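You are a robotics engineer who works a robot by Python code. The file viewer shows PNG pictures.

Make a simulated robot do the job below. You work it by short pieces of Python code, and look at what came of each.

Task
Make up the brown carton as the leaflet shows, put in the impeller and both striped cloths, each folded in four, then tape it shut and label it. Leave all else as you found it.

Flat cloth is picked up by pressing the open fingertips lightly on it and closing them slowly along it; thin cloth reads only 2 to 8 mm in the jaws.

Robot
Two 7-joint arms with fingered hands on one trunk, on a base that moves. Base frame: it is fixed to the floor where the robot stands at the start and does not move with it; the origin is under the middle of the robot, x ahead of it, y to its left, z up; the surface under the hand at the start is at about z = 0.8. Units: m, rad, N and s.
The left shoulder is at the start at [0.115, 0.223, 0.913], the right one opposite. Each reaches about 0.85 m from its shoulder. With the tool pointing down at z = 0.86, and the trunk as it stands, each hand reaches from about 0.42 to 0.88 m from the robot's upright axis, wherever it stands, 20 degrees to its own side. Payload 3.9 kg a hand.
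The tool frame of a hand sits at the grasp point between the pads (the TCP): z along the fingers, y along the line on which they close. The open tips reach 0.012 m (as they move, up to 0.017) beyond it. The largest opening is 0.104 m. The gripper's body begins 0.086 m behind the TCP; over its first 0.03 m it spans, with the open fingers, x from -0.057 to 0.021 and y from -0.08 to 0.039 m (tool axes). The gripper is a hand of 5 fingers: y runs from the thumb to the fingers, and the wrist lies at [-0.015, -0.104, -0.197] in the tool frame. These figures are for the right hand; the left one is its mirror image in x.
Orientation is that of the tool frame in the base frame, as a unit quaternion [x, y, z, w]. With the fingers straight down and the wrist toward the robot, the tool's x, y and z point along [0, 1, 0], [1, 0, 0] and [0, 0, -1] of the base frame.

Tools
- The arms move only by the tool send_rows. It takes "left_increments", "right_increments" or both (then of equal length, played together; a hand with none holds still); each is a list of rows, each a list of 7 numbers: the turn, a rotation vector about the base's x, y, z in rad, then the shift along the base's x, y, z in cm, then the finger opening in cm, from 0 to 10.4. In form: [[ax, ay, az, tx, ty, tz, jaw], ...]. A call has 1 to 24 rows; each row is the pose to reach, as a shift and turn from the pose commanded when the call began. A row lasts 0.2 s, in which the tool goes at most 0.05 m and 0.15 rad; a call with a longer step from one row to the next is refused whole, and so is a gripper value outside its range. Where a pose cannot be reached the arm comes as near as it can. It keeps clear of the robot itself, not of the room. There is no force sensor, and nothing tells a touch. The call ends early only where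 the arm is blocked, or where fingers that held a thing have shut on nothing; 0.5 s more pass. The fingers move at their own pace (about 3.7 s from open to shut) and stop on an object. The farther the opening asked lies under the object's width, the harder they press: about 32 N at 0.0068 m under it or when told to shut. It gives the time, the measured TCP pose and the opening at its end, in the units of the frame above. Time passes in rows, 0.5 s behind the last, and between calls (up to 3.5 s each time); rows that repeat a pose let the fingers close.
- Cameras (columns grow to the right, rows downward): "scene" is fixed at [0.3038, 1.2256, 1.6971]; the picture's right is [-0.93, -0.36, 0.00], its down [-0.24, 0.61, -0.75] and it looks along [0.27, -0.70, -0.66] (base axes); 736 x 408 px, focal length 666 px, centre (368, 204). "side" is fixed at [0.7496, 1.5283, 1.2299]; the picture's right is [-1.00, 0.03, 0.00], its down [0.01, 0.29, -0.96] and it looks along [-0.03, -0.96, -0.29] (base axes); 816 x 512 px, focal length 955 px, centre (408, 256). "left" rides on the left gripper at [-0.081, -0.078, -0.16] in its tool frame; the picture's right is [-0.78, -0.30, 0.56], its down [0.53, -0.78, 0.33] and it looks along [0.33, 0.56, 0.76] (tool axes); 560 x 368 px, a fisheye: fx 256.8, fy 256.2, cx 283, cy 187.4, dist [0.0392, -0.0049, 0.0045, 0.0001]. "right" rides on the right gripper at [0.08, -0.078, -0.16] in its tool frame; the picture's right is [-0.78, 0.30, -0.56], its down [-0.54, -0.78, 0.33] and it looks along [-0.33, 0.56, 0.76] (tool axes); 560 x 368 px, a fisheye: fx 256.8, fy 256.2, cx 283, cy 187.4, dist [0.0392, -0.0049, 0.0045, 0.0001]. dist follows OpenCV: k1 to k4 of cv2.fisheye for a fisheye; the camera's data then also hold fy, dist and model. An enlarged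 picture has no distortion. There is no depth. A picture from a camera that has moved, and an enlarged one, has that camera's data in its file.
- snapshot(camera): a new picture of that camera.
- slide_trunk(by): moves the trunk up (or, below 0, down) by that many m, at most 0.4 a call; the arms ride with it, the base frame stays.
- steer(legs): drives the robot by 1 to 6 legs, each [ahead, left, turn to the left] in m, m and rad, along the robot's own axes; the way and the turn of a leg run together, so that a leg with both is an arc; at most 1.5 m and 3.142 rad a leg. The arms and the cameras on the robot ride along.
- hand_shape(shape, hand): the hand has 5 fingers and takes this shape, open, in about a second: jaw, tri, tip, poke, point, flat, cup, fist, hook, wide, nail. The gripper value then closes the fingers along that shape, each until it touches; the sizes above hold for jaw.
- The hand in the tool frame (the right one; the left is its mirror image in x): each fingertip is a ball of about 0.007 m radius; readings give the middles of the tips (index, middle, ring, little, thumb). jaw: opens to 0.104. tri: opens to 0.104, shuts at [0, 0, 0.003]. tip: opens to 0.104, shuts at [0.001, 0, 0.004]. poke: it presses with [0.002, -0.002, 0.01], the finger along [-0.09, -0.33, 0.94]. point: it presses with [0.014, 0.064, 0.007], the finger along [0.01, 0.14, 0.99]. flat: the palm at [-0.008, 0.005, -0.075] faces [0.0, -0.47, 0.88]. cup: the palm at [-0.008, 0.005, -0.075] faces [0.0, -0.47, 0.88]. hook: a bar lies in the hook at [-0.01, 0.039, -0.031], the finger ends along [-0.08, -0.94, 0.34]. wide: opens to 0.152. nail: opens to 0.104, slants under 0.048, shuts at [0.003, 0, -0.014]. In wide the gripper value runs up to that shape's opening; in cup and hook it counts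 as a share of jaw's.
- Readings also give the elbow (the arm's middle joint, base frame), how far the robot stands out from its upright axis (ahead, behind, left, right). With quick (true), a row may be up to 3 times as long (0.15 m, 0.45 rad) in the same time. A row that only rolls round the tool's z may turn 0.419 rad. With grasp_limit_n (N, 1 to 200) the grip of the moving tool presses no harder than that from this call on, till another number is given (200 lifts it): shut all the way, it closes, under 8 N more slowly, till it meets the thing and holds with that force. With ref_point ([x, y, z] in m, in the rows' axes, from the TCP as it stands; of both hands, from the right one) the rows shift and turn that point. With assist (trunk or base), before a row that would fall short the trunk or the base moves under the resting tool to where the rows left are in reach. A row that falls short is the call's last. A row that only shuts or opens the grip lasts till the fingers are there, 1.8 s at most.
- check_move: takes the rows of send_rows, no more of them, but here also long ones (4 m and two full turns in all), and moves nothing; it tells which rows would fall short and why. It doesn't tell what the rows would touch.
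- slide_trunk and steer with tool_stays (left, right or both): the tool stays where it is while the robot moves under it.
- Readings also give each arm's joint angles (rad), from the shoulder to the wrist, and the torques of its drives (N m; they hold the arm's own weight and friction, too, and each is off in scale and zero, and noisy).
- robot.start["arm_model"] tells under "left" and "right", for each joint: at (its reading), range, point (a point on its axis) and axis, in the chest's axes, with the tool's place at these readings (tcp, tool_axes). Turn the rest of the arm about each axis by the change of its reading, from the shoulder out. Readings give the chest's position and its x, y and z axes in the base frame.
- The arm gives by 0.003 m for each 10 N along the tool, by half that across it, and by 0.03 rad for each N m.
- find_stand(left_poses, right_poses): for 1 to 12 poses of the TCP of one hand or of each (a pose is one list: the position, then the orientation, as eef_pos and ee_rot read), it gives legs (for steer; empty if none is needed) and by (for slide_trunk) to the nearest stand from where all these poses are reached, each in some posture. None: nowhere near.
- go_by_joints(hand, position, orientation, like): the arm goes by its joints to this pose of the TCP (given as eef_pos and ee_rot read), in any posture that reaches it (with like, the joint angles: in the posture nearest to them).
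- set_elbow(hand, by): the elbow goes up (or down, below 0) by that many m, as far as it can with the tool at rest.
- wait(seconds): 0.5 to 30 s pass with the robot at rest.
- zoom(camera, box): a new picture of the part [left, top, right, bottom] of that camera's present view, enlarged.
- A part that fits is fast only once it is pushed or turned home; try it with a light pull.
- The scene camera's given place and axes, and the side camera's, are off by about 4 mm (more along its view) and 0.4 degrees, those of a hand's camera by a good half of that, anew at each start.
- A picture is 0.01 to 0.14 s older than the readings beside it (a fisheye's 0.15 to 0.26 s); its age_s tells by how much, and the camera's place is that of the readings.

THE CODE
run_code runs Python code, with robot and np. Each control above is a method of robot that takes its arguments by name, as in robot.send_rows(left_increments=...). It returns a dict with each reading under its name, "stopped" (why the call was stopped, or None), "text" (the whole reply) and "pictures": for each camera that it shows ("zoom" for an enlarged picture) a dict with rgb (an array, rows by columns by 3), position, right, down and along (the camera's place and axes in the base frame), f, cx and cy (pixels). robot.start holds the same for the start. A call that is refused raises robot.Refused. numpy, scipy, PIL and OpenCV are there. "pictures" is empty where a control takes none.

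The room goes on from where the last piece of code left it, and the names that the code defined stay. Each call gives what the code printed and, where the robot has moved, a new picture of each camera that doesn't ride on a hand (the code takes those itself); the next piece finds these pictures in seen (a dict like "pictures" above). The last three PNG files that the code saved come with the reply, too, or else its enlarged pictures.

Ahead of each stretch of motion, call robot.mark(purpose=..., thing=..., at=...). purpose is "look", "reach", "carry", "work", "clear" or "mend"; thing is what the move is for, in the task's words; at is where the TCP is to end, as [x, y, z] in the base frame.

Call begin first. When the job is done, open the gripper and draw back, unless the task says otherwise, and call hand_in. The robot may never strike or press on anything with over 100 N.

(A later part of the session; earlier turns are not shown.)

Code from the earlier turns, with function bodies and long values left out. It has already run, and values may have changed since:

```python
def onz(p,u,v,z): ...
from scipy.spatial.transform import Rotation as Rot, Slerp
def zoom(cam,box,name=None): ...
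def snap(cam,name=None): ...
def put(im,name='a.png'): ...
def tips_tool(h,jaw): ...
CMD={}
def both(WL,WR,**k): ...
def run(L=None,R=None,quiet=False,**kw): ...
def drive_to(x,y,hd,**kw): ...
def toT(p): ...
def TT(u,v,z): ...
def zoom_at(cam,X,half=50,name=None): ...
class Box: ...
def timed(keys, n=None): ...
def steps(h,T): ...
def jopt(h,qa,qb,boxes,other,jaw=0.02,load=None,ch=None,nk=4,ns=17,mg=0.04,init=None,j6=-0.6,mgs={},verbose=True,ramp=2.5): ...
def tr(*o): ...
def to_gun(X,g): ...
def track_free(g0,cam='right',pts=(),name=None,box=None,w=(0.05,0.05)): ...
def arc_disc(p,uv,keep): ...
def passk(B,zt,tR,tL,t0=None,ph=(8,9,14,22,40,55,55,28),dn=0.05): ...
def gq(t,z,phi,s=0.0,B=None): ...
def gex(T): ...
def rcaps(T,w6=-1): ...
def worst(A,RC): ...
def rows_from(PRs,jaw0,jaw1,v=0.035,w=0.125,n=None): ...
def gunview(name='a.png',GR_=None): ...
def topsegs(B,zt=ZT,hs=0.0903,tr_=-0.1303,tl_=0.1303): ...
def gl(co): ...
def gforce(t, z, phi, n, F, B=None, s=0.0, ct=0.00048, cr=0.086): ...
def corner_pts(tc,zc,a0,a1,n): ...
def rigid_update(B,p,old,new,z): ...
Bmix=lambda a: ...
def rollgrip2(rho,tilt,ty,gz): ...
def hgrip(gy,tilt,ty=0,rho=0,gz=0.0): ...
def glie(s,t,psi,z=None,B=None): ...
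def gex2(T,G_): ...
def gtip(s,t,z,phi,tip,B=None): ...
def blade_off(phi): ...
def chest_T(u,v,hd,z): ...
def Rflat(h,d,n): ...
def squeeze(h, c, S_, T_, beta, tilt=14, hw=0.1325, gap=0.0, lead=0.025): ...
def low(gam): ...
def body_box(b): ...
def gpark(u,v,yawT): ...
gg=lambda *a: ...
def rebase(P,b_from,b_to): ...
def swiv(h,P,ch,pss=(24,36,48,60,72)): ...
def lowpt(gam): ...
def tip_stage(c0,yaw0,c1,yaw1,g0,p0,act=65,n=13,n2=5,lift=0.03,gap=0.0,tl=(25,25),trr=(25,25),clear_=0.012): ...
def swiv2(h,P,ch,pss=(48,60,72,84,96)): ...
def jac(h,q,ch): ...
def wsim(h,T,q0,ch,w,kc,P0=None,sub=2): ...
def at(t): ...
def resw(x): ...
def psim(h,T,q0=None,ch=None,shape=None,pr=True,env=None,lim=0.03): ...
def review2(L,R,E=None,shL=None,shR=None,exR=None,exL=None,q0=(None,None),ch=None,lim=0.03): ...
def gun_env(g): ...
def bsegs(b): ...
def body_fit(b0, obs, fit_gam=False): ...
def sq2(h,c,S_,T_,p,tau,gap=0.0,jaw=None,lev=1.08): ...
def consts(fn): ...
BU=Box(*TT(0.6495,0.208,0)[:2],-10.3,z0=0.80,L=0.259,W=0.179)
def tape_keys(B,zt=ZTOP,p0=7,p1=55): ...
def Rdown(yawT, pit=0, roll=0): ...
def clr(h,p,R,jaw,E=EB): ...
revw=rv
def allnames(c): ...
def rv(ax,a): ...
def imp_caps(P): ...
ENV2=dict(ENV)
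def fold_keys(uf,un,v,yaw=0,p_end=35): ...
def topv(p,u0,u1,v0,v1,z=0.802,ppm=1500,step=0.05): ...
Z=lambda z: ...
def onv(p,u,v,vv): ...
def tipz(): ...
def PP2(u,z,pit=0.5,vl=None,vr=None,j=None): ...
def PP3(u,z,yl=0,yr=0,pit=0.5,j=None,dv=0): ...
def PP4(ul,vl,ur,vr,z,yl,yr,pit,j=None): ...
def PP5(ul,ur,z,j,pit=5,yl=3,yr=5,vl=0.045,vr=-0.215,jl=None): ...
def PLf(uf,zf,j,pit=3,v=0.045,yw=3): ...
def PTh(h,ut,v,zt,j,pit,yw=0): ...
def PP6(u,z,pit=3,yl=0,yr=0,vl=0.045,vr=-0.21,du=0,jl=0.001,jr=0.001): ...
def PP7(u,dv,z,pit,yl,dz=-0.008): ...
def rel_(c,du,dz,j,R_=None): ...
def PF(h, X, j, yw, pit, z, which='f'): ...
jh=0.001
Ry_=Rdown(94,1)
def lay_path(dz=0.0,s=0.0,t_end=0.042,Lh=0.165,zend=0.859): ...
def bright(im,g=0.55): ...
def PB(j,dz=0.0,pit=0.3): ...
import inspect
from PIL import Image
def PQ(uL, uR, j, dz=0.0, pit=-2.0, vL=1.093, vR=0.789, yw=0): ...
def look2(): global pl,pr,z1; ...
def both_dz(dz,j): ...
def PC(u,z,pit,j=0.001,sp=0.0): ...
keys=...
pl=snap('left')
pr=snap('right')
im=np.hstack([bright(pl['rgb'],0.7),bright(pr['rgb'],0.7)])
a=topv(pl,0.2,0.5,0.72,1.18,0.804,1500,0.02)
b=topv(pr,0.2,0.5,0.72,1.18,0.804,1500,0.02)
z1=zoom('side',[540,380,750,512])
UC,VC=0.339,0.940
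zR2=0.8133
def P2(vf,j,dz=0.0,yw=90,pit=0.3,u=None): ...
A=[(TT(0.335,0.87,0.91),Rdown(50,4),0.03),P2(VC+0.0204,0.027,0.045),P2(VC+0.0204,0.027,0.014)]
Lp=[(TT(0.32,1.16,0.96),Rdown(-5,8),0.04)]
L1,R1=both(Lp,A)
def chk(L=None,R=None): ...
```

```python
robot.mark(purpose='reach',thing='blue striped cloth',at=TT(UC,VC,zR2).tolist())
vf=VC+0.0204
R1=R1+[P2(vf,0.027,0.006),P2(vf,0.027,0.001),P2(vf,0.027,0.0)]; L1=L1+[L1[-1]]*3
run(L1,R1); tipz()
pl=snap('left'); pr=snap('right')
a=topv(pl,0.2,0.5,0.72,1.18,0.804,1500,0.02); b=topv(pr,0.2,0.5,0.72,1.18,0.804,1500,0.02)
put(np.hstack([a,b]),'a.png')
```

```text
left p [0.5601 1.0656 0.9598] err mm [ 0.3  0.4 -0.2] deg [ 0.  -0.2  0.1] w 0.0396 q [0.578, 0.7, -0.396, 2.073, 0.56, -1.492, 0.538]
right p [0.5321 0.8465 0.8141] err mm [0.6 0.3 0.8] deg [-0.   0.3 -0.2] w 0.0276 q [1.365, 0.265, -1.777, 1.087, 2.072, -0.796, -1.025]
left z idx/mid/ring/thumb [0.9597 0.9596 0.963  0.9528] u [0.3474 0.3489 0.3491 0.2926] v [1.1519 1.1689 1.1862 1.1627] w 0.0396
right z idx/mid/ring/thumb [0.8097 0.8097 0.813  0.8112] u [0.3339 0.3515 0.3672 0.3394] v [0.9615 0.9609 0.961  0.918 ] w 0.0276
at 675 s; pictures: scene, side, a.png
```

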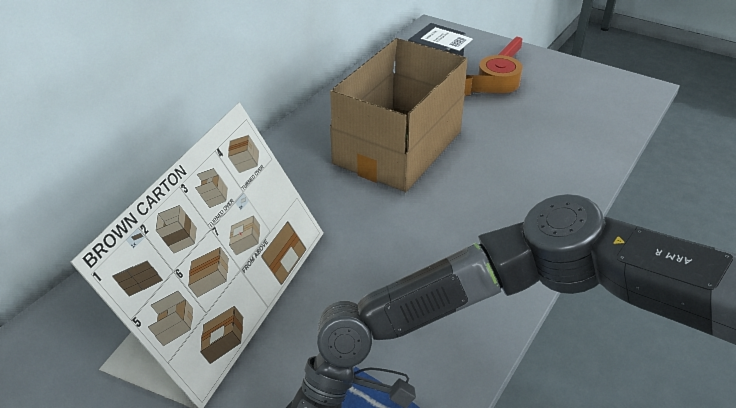

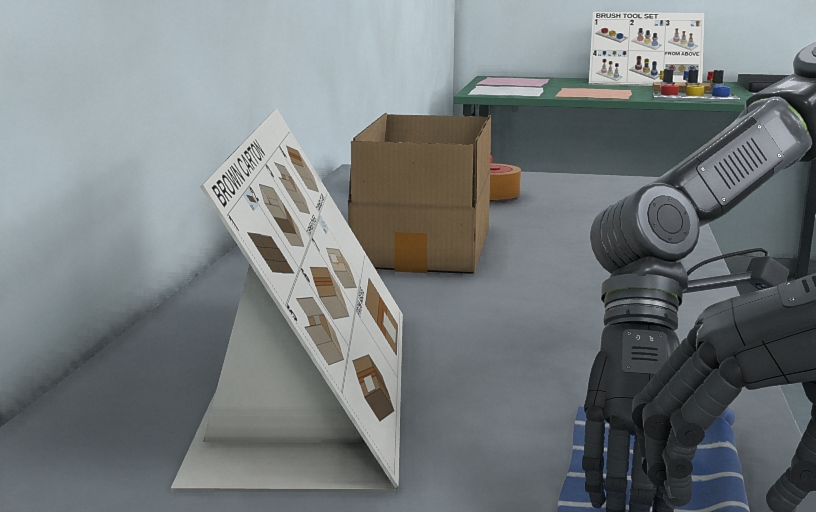

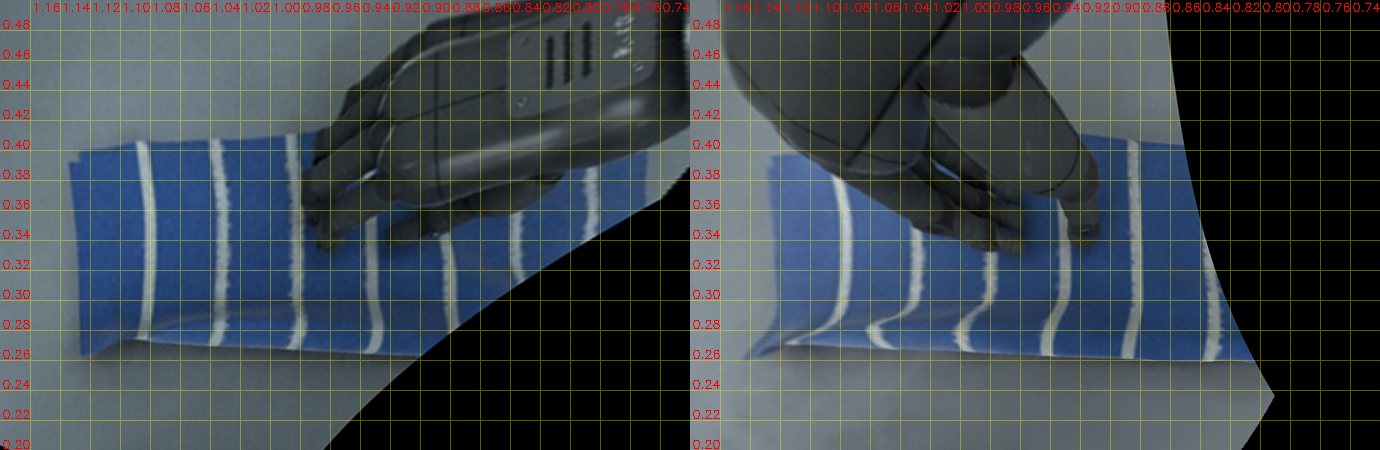

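```python
robot.mark(purpose='work',thing='blue striped cloth',at=TT(UC,VC+0.007,zR2).tolist())
R1=[P2(vf,0.027,-0.0007,pit=1.2)]+[P2(vf,j,-0.0007,pit=1.2) for j in (0.0235,0.020,0.0165,0.013)]
try: run(None,R1)
except RuntimeError as e: print('stop',e)
tipz()
def look3():
    global pl,pr
    pl=snap('left'); pr=snap('right')
    X=CMD['right'][0]
    zl=zoom_at('left',X,45); zr=zoom('right',[150,150,330,330])
    put(np.hstack([bright(zl['rgb'],0.7),bright(zr['rgb'],0.7)]),'h.png')
    a=topv(pl,0.2,0.5,0.72,1.18,0.804,1500,0.02); b=topv(pr,0.2,0.5,0.72,1.18,0.804,1500,0.02)
    put(np.hstack([a,b]),'a.png')
look3()
```

```text
left p [0.5603 1.0652 0.9599] err mm [ 0.5 -0.  -0.1] deg [ 0.  -0.2  0.1] w 0.0396 q [0.579, 0.698, -0.398, 2.072, 0.559, -1.492, 0.538]
right p [0.5336 0.8533 0.8122] err mm [ 0.7  0.4 -0.4] deg [-0.   0.  -0.1] w 0.0132 q [1.351, 0.255, -1.763, 1.075, 2.073, -0.791, -1.037]
left z idx/mid/ring/thumb [0.9598 0.9597 0.9631 0.9529] u [0.3477 0.3492 0.3493 0.2929] v [1.1516 1.1686 1.1858 1.1624] w 0.0396
right z idx/mid/ring/thumb [0.8091 0.8103 0.8112 0.8124] u [0.334  0.3507 0.3673 0.3386] v [0.9577 0.9597 0.9581 0.9426] w 0.0132
at 677 s; pictures: scene, side, h.png, a.png
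```

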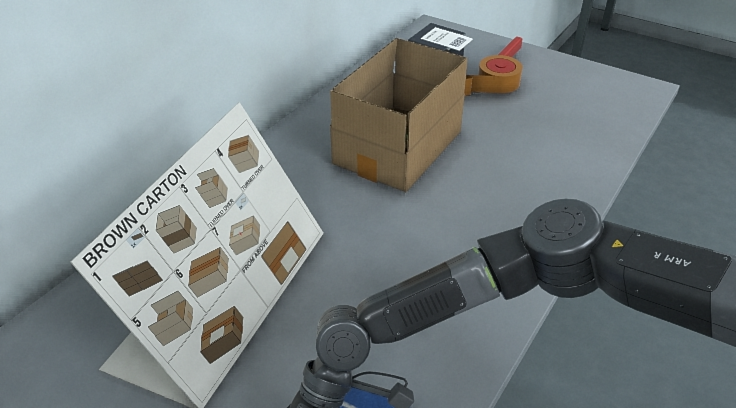

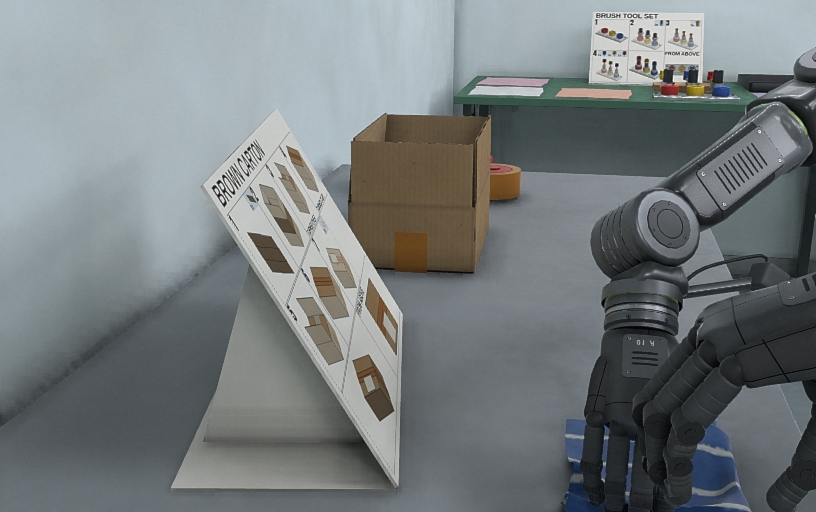

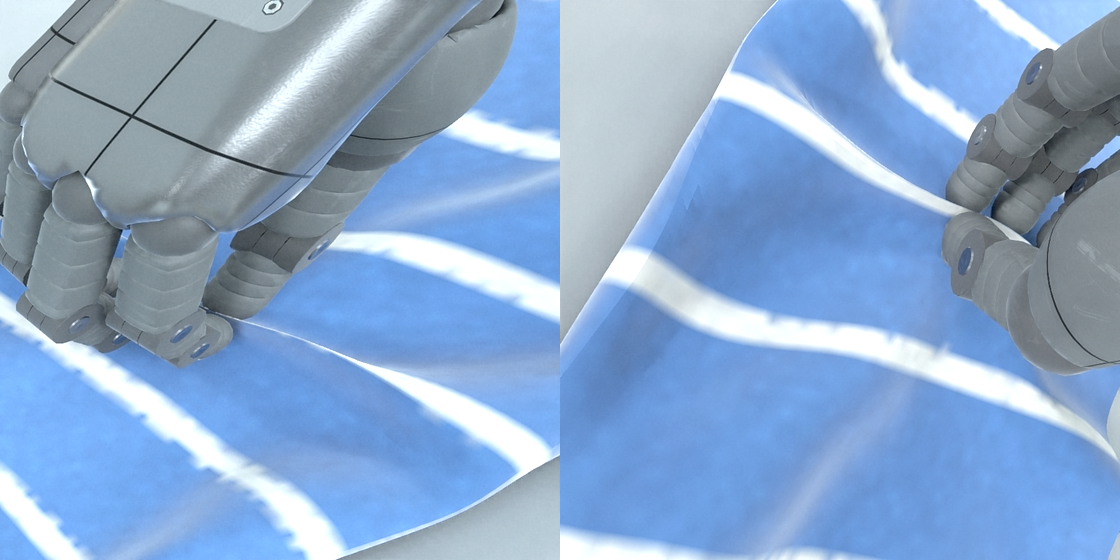

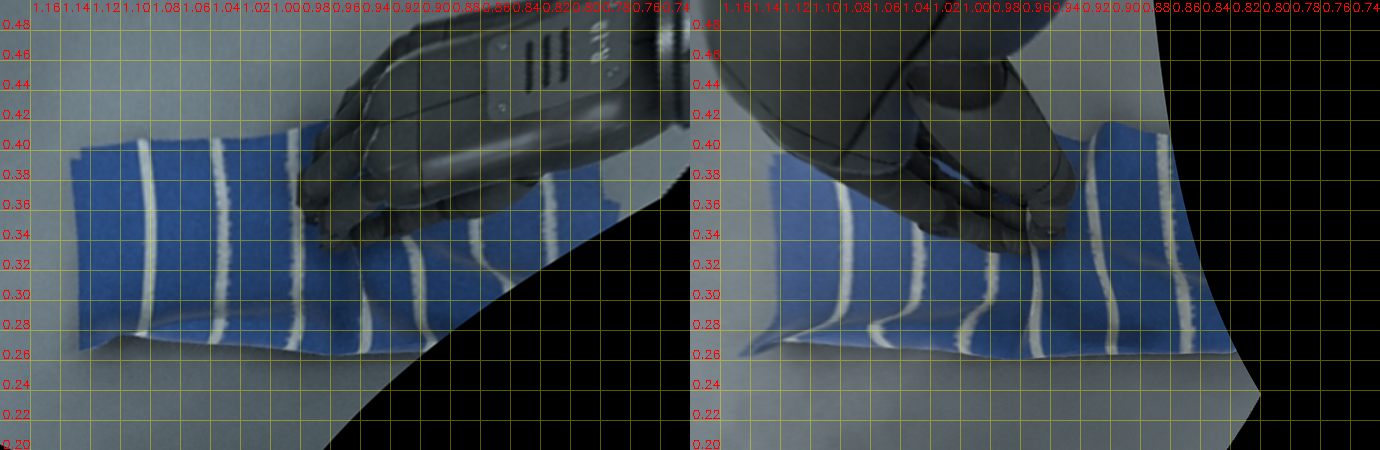

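```python
z1=zoom('side',[545,390,760,512]); put(bright(z1['rgb'],0.7),'z1.png')
z2=zoom('scene',[320,360,420,408]); put(bright(z2['rgb'],0.7),'z2.png')
zl=zoom_at('left',TT(0.33,0.79,0.804),35); put(bright(zl['rgb'],0.7),'z3.png')
```

```text
at 677 s; pictures: z1.png, z2.png, z3.png
```

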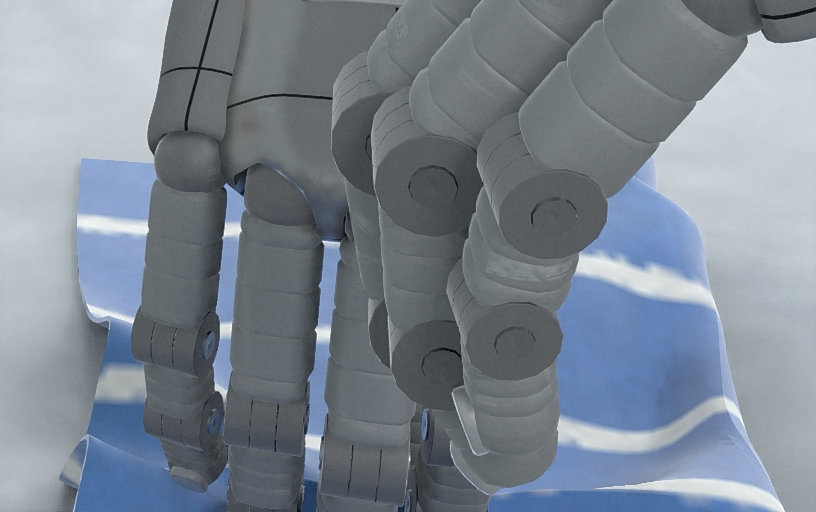

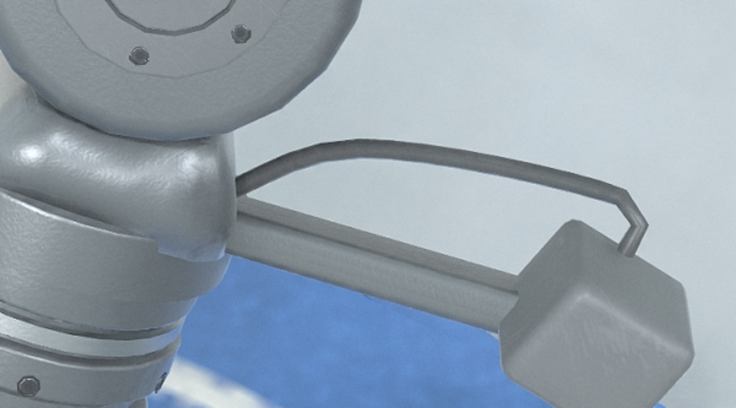

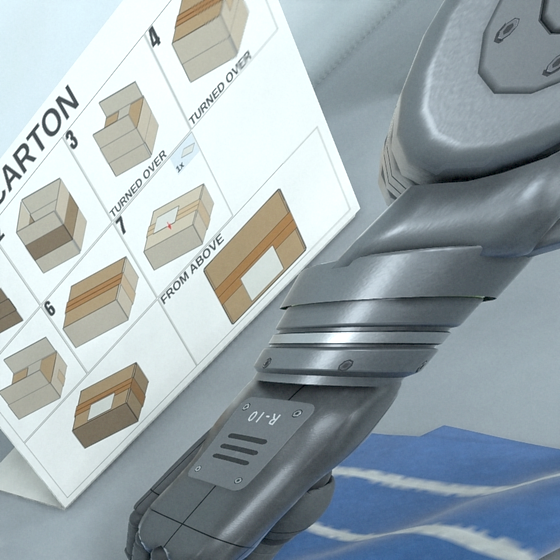

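```python
robot.mark(purpose='reach',thing='blue striped cloth',at=TT(UC,0.948,zR2).tolist())
vf2=vf+0.008
R1=[P2(vf+0.002,0.018,0.006),P2(vf2,0.029,0.013),P2(vf2,0.029,0.013)]
run(None,R1); tipz(); look3()
```

```text
left p [0.5604 1.0651 0.9598] err mm [ 0.6 -0.1 -0.2] deg [ 0.  -0.2  0.1] w 0.0396 q [0.578, 0.698, -0.398, 2.073, 0.559, -1.492, 0.538]
right p [0.5337 0.8524 0.826 ] err mm [ 0.7 -0.7 -0.3] deg [ 0.2  0.1 -0.1] w 0.0288 q [1.382, 0.262, -1.765, 1.101, 2.061, -0.806, -0.997]
left z idx/mid/ring/thumb [0.9597 0.9596 0.963  0.9528] u [0.3478 0.3493 0.3495 0.293 ] v [1.1515 1.1685 1.1858 1.1623] w 0.0396
right z idx/mid/ring/thumb [0.8222 0.822  0.8252 0.8223] u [0.3339 0.3507 0.3675 0.3397] v [0.9675 0.9675 0.9691 0.9245] w 0.0288
at 679 s; pictures: scene, side, h.png, a.png
```

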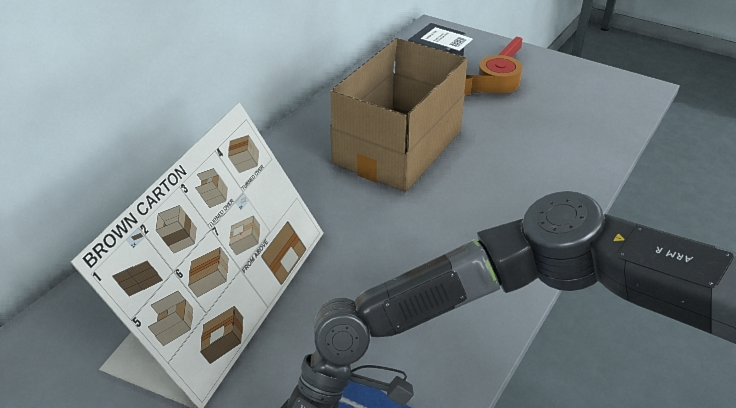

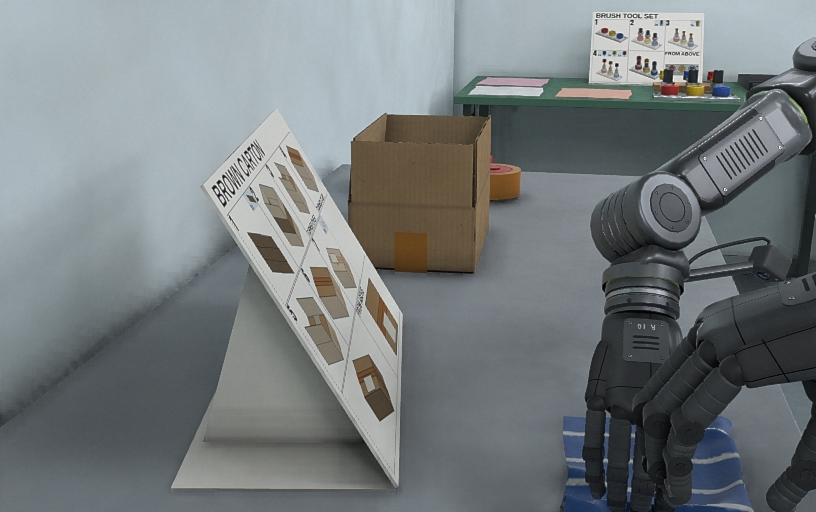

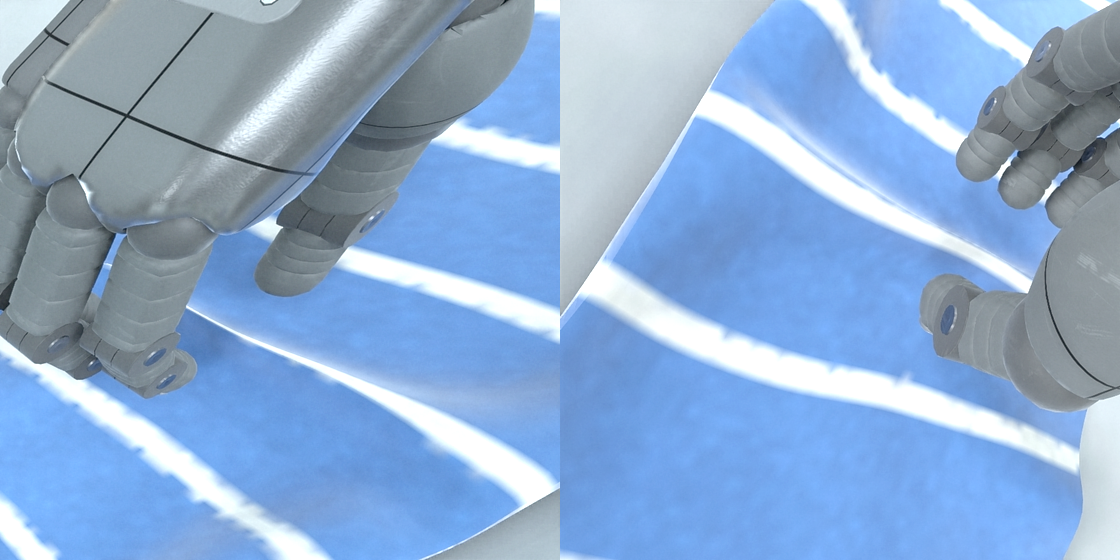

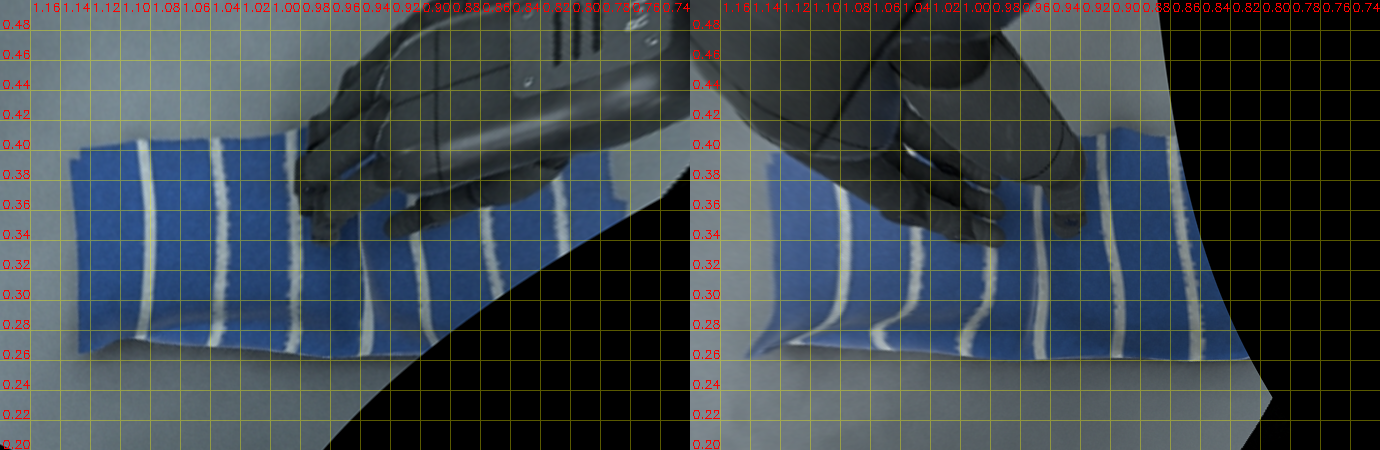

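```python
robot.mark(purpose='work',thing='blue striped cloth',at=TT(UC,0.952,0.855).tolist())
vf2=0.9715
R1=[P2(vf2,0.029,0.006),P2(vf2,0.029,0.0003),P2(vf2,0.029,0.0003),P2(vf2-0.0005,0.0255,0.0003),P2(vf2-0.001,0.022,0.0003),P2(vf2-0.002,0.0185,0.0003)]
try:
    run(None,R1); tipz(); look3()
except RuntimeError as e: print('stop',e)
```

```text
left p [0.5604 1.0651 0.9599] err mm [ 0.6 -0.1 -0.1] deg [ 0.  -0.2  0.1] w 0.0396 q [0.578, 0.698, -0.398, 2.073, 0.559, -1.492, 0.538]
right p [0.5347 0.8589 0.8136] err mm [ 0.4 -0.3  0. ] deg [ 0.2  0.1 -0.1] w 0.0172 q [1.354, 0.236, -1.759, 1.065, 2.053, -0.799, -1.011]
left z idx/mid/ring/thumb [0.9598 0.9597 0.9631 0.9529] u [0.3478 0.3493 0.3495 0.293 ] v [1.1515 1.1685 1.1858 1.1623] w 0.0396
right z idx/mid/ring/thumb [0.8122 0.8111 0.8126 0.8131] u [0.3328 0.3509 0.3673 0.3382] v [0.9649 0.966  0.9655 0.949 ] w 0.0172
at 681 s; pictures: scene, side, h.png, a.png
```

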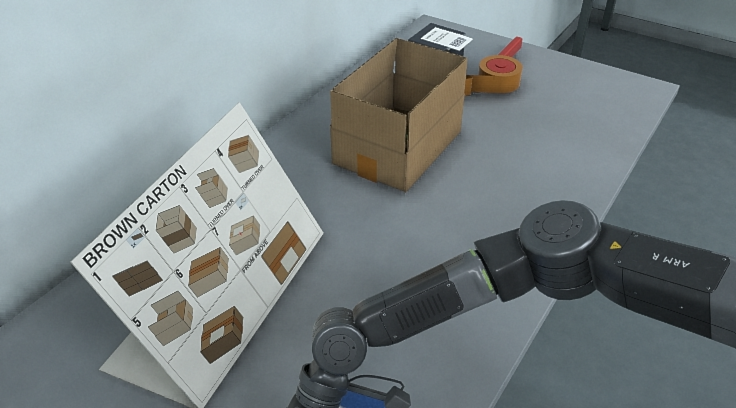

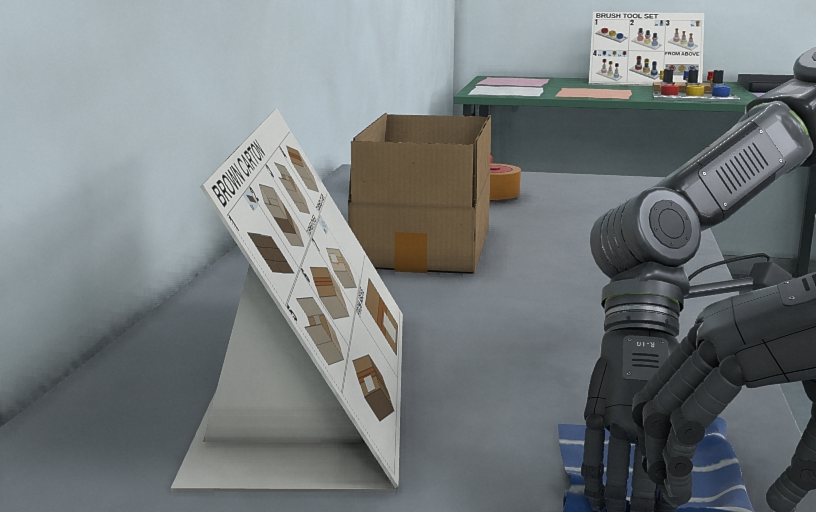

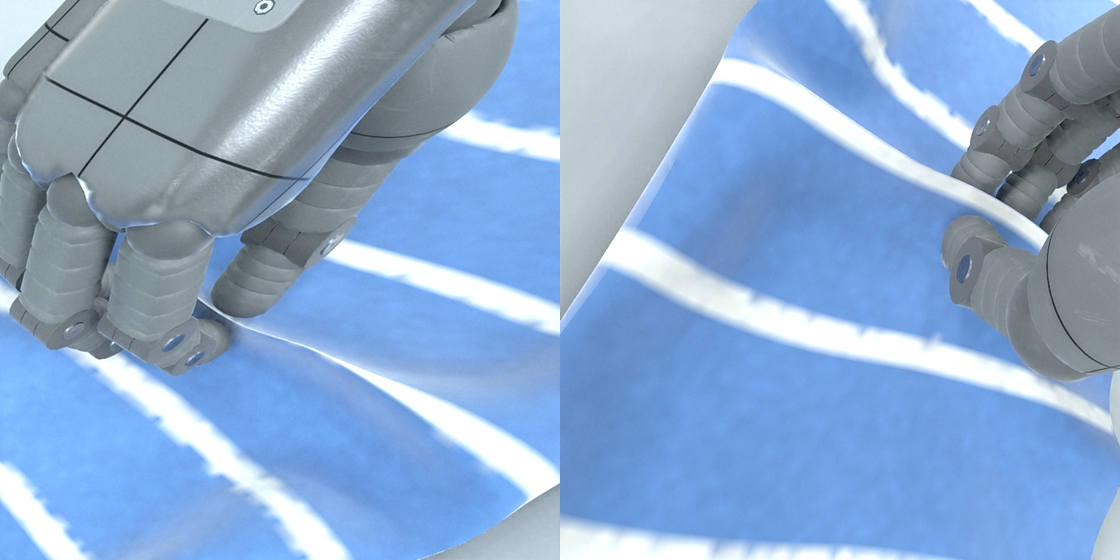

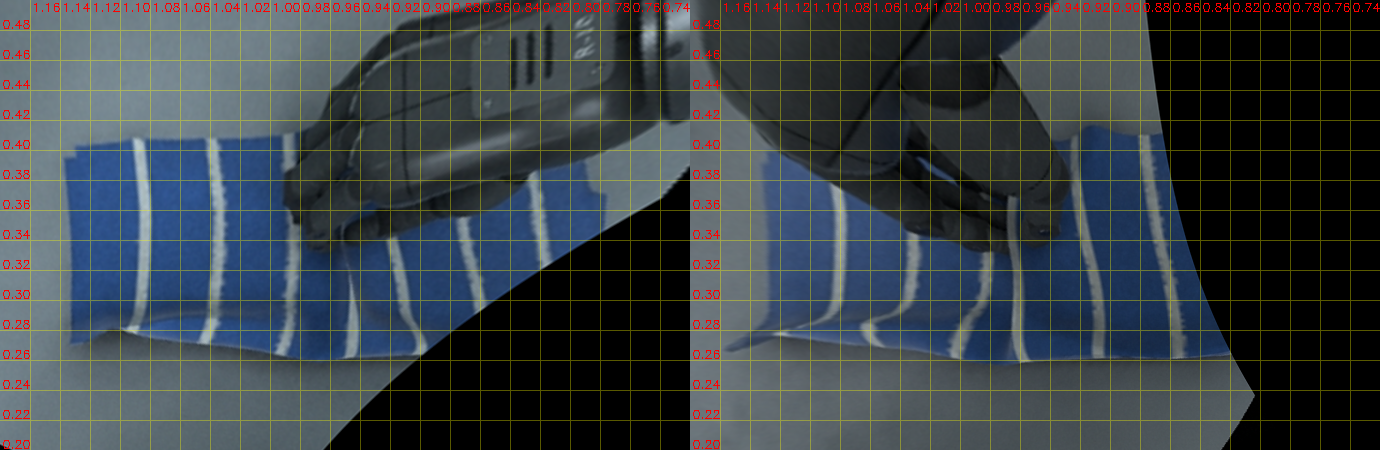

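```python
p0,R0,_=CMD['right']
R1=[(p0+Z(0.0003),R0,0.013),(p0+Z(0.0008),R0,0.001),(p0+Z(0.0008),R0,0.001),(p0+Z(0.0008),R0,0.001)]+[(p0+Z(d),R0,0.001) for d in (0.003,0.008,0.016,0.026,0.038,0.05)]
try: run(None,R1)
except RuntimeError as e: print('stop',e)
tipz()
pl=snap('left'); pr=snap('right')
im=np.hstack([bright(pl['rgb'],0.7),bright(pr['rgb'],0.7)])
Image.fromarray(im.astype(np.uint8)).resize((im.shape[1]*3//2,im.shape[0]*3//2)).save('h.png')
z1=zoom('side',[545,390,760,512]); put(bright(z1['rgb'],0.7),'z1.png')
```

```text
left p [0.5604 1.0651 0.9598] err mm [ 0.6 -0.1 -0.2] deg [ 0.  -0.2  0.1] w 0.0396 q [0.578, 0.698, -0.398, 2.073, 0.559, -1.492, 0.538]
right p [0.5347 0.8584 0.8636] err mm [ 0.4 -0.8  0. ] deg [ 0.2  0.  -0.2] w 0.006 q [1.454, 0.274, -1.765, 1.161, 2.061, -0.831, -0.923]
left z idx/mid/ring/thumb [0.9597 0.9596 0.963  0.9528] u [0.3478 0.3493 0.3495 0.293 ] v [1.1515 1.1685 1.1858 1.1623] w 0.0396
right z idx/mid/ring/thumb [0.8602 0.8619 0.8634 0.8628] u [0.334  0.35   0.3658 0.3385] v [0.9616 0.961  0.9572 0.9503] w 0.006
at 683 s; pictures: scene, side, h.png, z1.png
```

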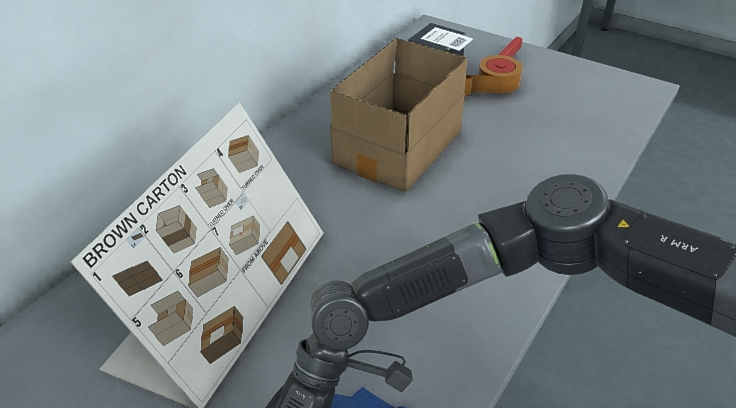

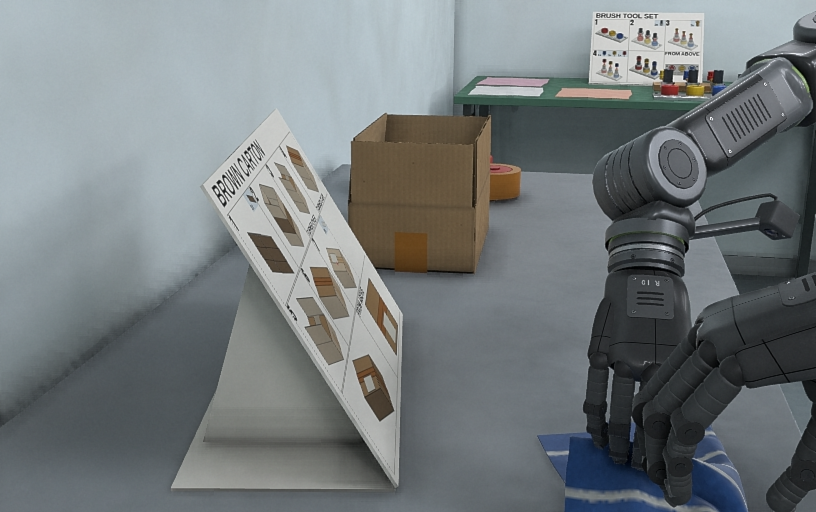

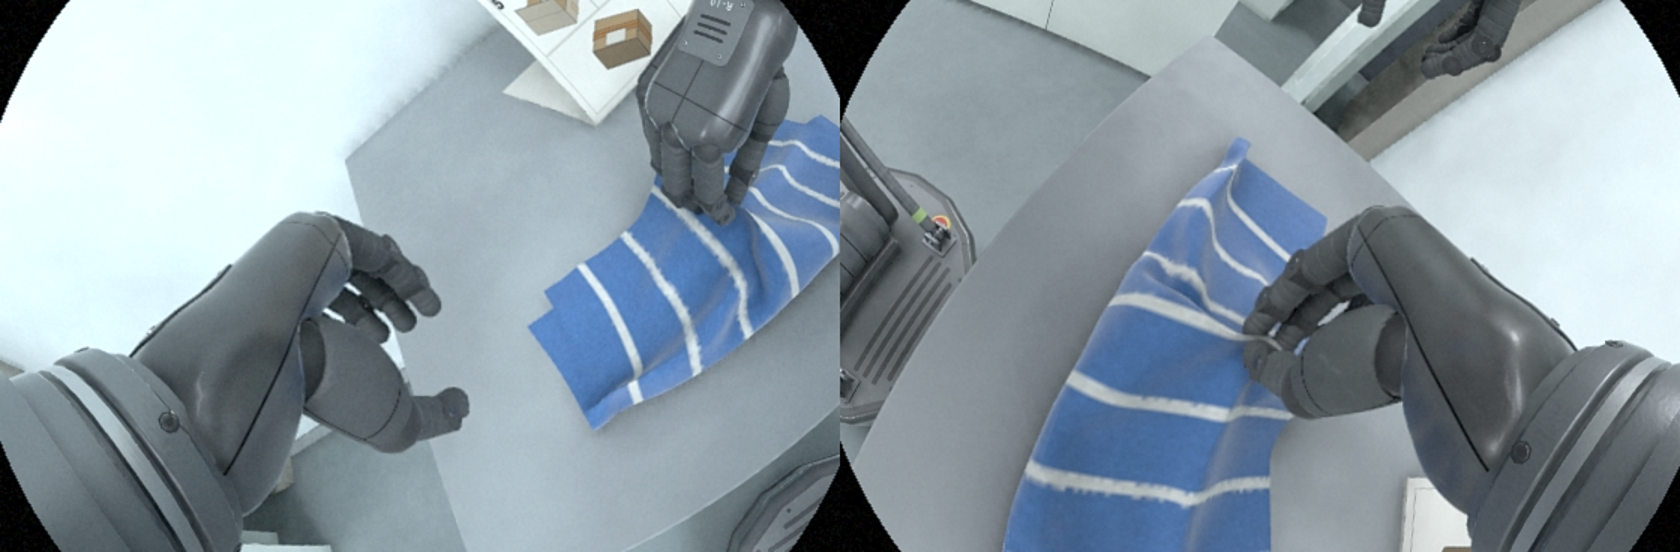

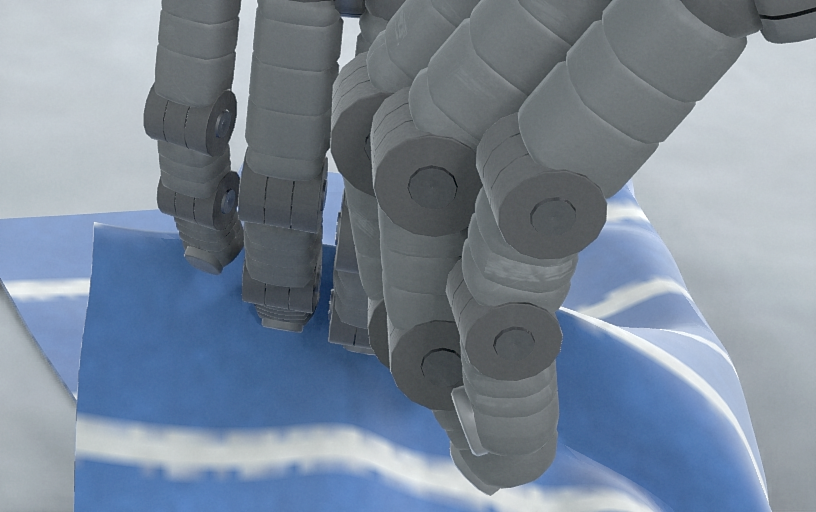

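```python
a=topv(pl,0.2,0.5,0.72,1.18,0.803,1500,0.02); b=topv(pr,0.2,0.5,0.72,1.18,0.803,1500,0.02)
put(np.hstack([a,b]),'a.png')
zl=zoom('left',[330,60,560,290]); put(bright(zl['rgb'],0.7),'z3.png')
z2=zoom('scene',[320,370,420,408]); put(bright(z2['rgb'],0.7),'z2.png')
```

```text
at 683 s; pictures: a.png, z3.png, z2.png
```

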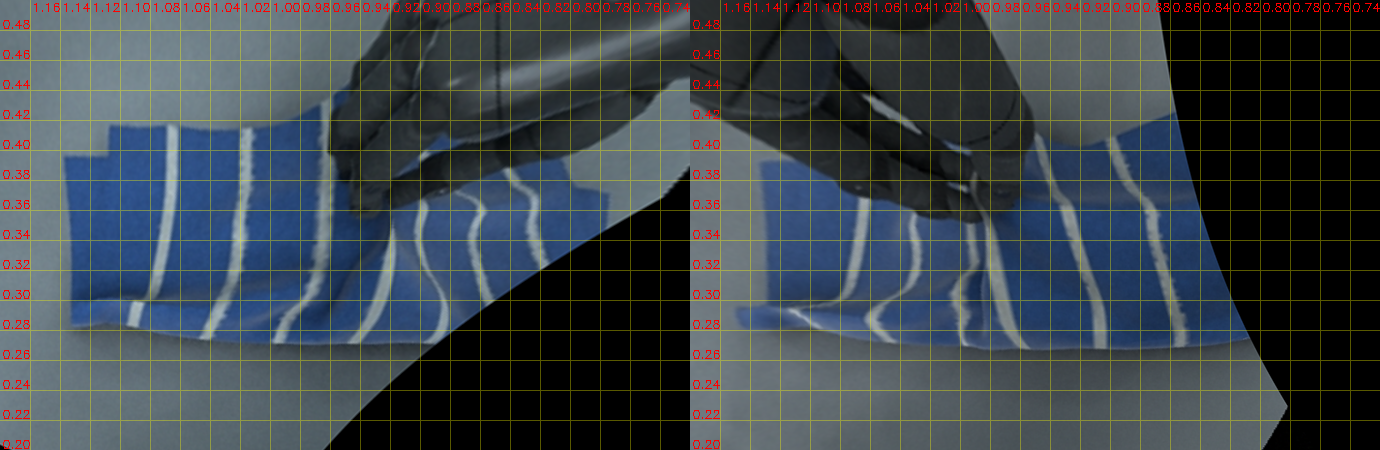

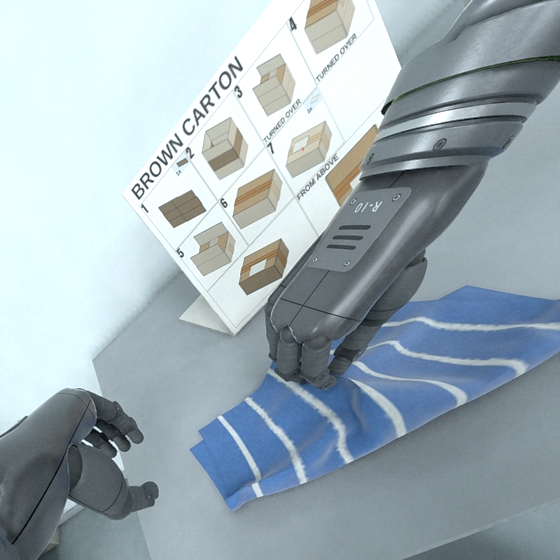

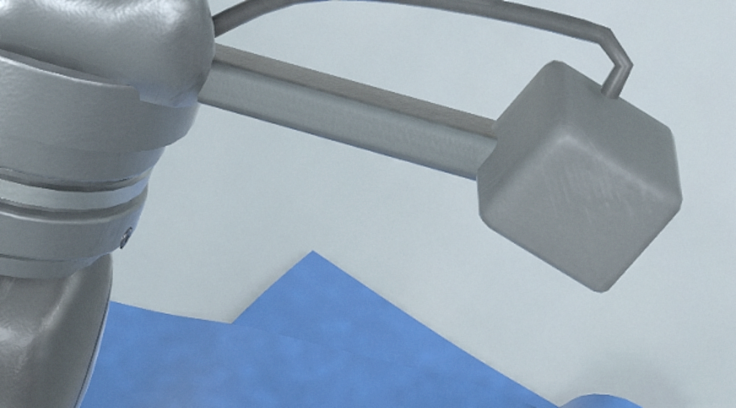

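```python
robot.mark(purpose='mend',thing='blue striped cloth',at=TT(UC,0.955,0.818).tolist())
R1=[(p0+Z(d),R0,0.001) for d in (0.044,0.035,0.026,0.018,0.011,0.005,0.002)]
try: run(None,R1)
except RuntimeError as e: print('stop',e)
look3()
```

```text
left p [0.5604 1.0651 0.9598] err mm [ 0.6 -0.1 -0.2] deg [ 0.  -0.2  0.1] w 0.0396 q [0.578, 0.698, -0.398, 2.072, 0.559, -1.492, 0.538]
right p [0.5345 0.8587 0.8151] err mm [ 0.2 -0.5 -0.5] deg [ 0.2  0.1 -0.1] w 0.006 q [1.365, 0.236, -1.777, 1.068, 2.07, -0.794, -1.014]
at 685 s; pictures: scene, side, h.png, a.png
```

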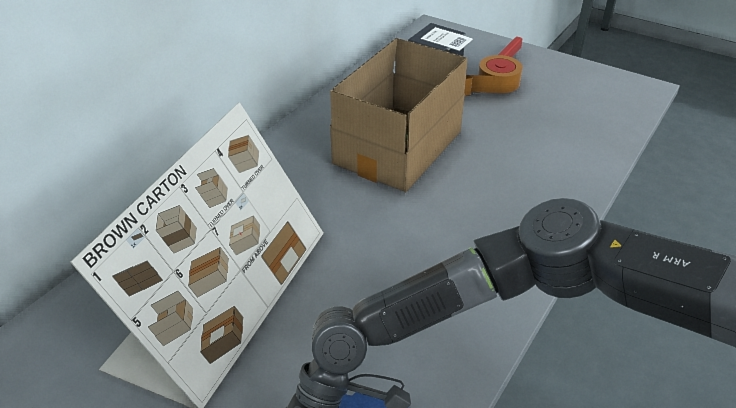

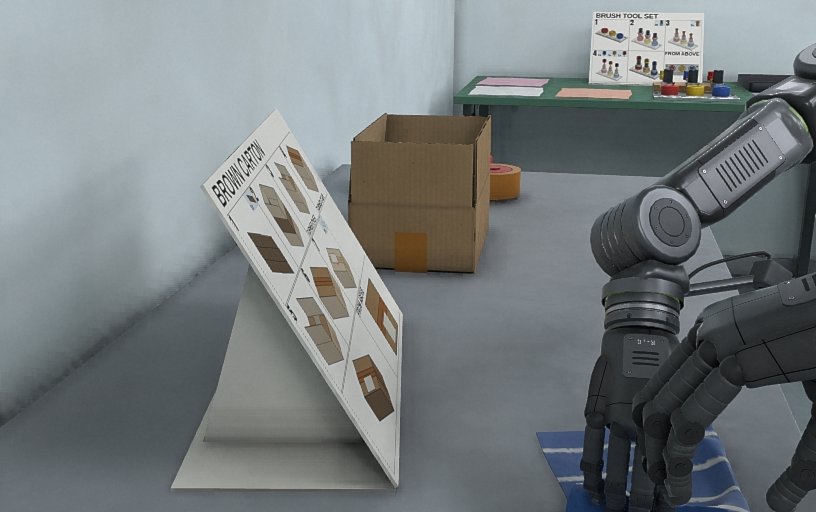

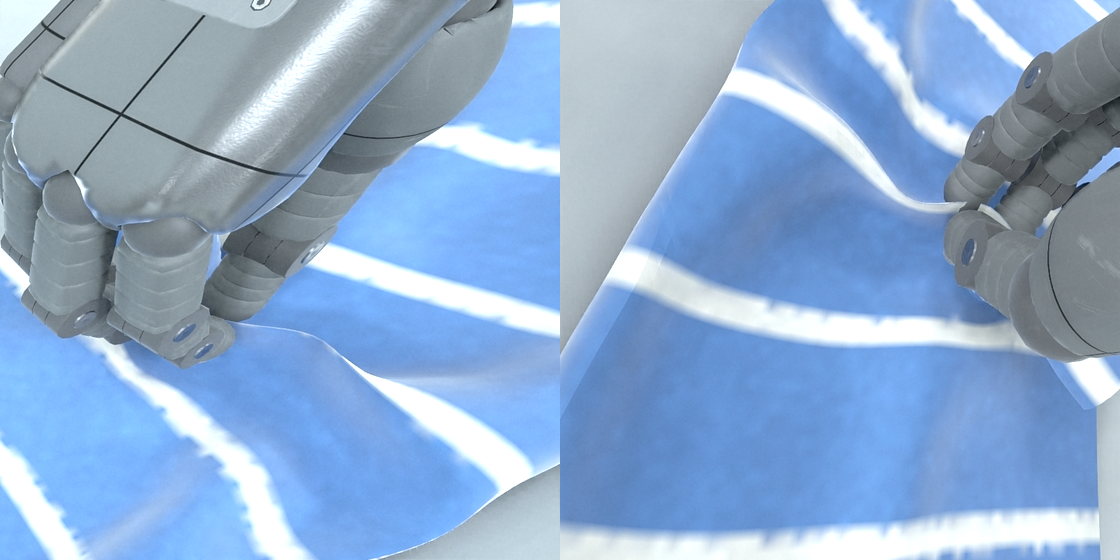

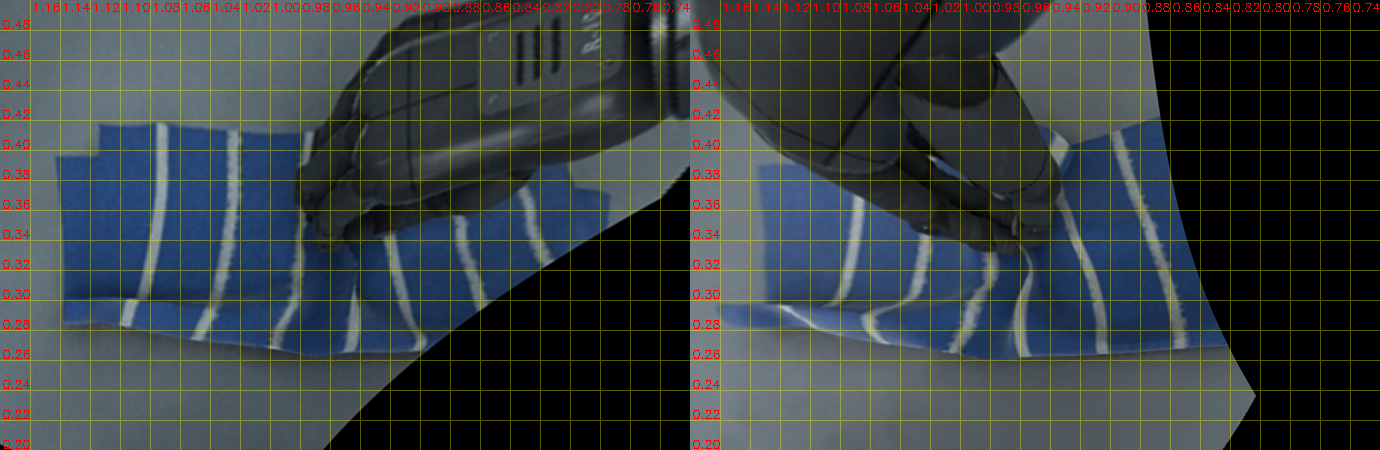

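```python
pd=snap('side'); print(np.round(toT(onz(pd,537,432,0.802)),4))
def PI(h,u,v,z,j,yw,pit):
    R_=Rdown(yw,pit); t=tips_tool(h,j); m=(np.array(t[0])+np.array(t[1]))/2
    return (TT(u,v,z)-R_@m,R_,j)
robot.mark(purpose='mend',thing='blue striped cloth',at=TT(0.40,0.94,0.812).tolist())
zl_,zr_=0.8068,0.8082
Lk=[(0,CMD['left']),(9,PI('left',0.407,1.097,0.85,0.06,0,-10)),(13,PI('left',0.408,1.094,0.818,0.06,0,-10)),(15,PI('left',0.408,1.094,zl_,0.06,0,-10)),(16,PI('left',0.408,1.094,zl_,0.06,0,-10))]
Rk=[(0,CMD['right']),(2,(p0+Z(0.004),R0,0.02)),(5,(p0+Z(0.035),R0,0.035)),(10,PI('right',0.41,0.84,0.84,0.05,90,-9)),(13,PI('right',0.414,0.832,0.818,0.05,90,-10)),(15,PI('right',0.414,0.832,zr_,0.05,90,-10)),(16,PI('right',0.414,0.832,zr_,0.05,90,-10))]
L1=timed(Lk); R1=timed(Rk)
o=revw(L1,R1,ENV2)
```

```text
[0.4392 0.8146 0.802 ]
left n 16 ikerr 0.0000 margin 0.43 (J6 row 5) elbow z min 0.967 q [ 0.73  0.39 -0.67  1.47  0.46 -1.43  0.56] {'table': (-0.001, 14)}
right n 16 ikerr 0.0000 margin 0.63 (J4 row 15) elbow z min 1.111 q [ 1.35  0.26 -1.64  0.66  2.   -1.14 -1.32] {'table': (0.0, 14)}
 arms 0.097 row 4 chest 0.250 steps [0.02, 0.054] [0.046, 0.046]
  near: table:L -0.001@14, table:R 0.000@14
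at 685 s; pictures: none, as the robot has not moved
```

```python
Lk=[(r if r<5 else r+2,k) for r,k in Lk]; Rk=[(r if r<=5 else r+2,k) for r,k in Rk]
Lk+=[(24,PI('left',0.401,1.118,zl_,0.06,0,-10))]; Rk+=[(24,PI('right',0.398,0.778,zr_,0.05,90,-10))]
L1=timed(Lk); R1=timed(Rk)
try: run(L1,R1)
except RuntimeError as e: print('stop',e)
tipz()
pl=snap('left'); pr=snap('right')
a=topv(pl,0.2,0.5,0.72,1.18,0.803,1500,0.02); b=topv(pr,0.2,0.5,0.72,1.18,0.803,1500,0.02)
put(np.hstack([a,b]),'a.png')
im=np.hstack([bright(pl['rgb'],0.7),bright(pr['rgb'],0.7)])
Image.fromarray(im.astype(np.uint8)).resize((im.shape[1]*3//2,im.shape[0]*3//2)).save('h.png')
z1=zoom('side',[545,380,760,512]); put(bright(z1['rgb'],0.7),'z1.png')
```

```text
left p [0.5951 1.0087 0.8193] err mm [ 0.4 -3.3  2.5] deg [-0.4 -0.6 -0.3] w 0.0608 q [0.677, 0.431, -0.604, 1.529, 0.461, -1.431, 0.522]
right p [0.5465 0.6455 0.819 ] err mm [ 0.9 -0.5  1.6] deg [ 0.5 -0.3 -0.2] w 0.0504 q [1.398, 0.438, -1.765, 0.85, 2.112, -1.079, -1.34]
left z idx/mid/ring/thumb [0.8088 0.8095 0.813  0.8225] u [0.4032 0.4027 0.404  0.3292] v [1.106  1.1233 1.1404 1.114 ] w 0.0608
right z idx/mid/ring/thumb [0.8104 0.8096 0.8127 0.8216] u [0.3909 0.4069 0.4244 0.3972] v [0.7787 0.7778 0.7787 0.7137] w 0.0504
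at 690 s; pictures: scene, side, a.png, h.png, z1.png
```

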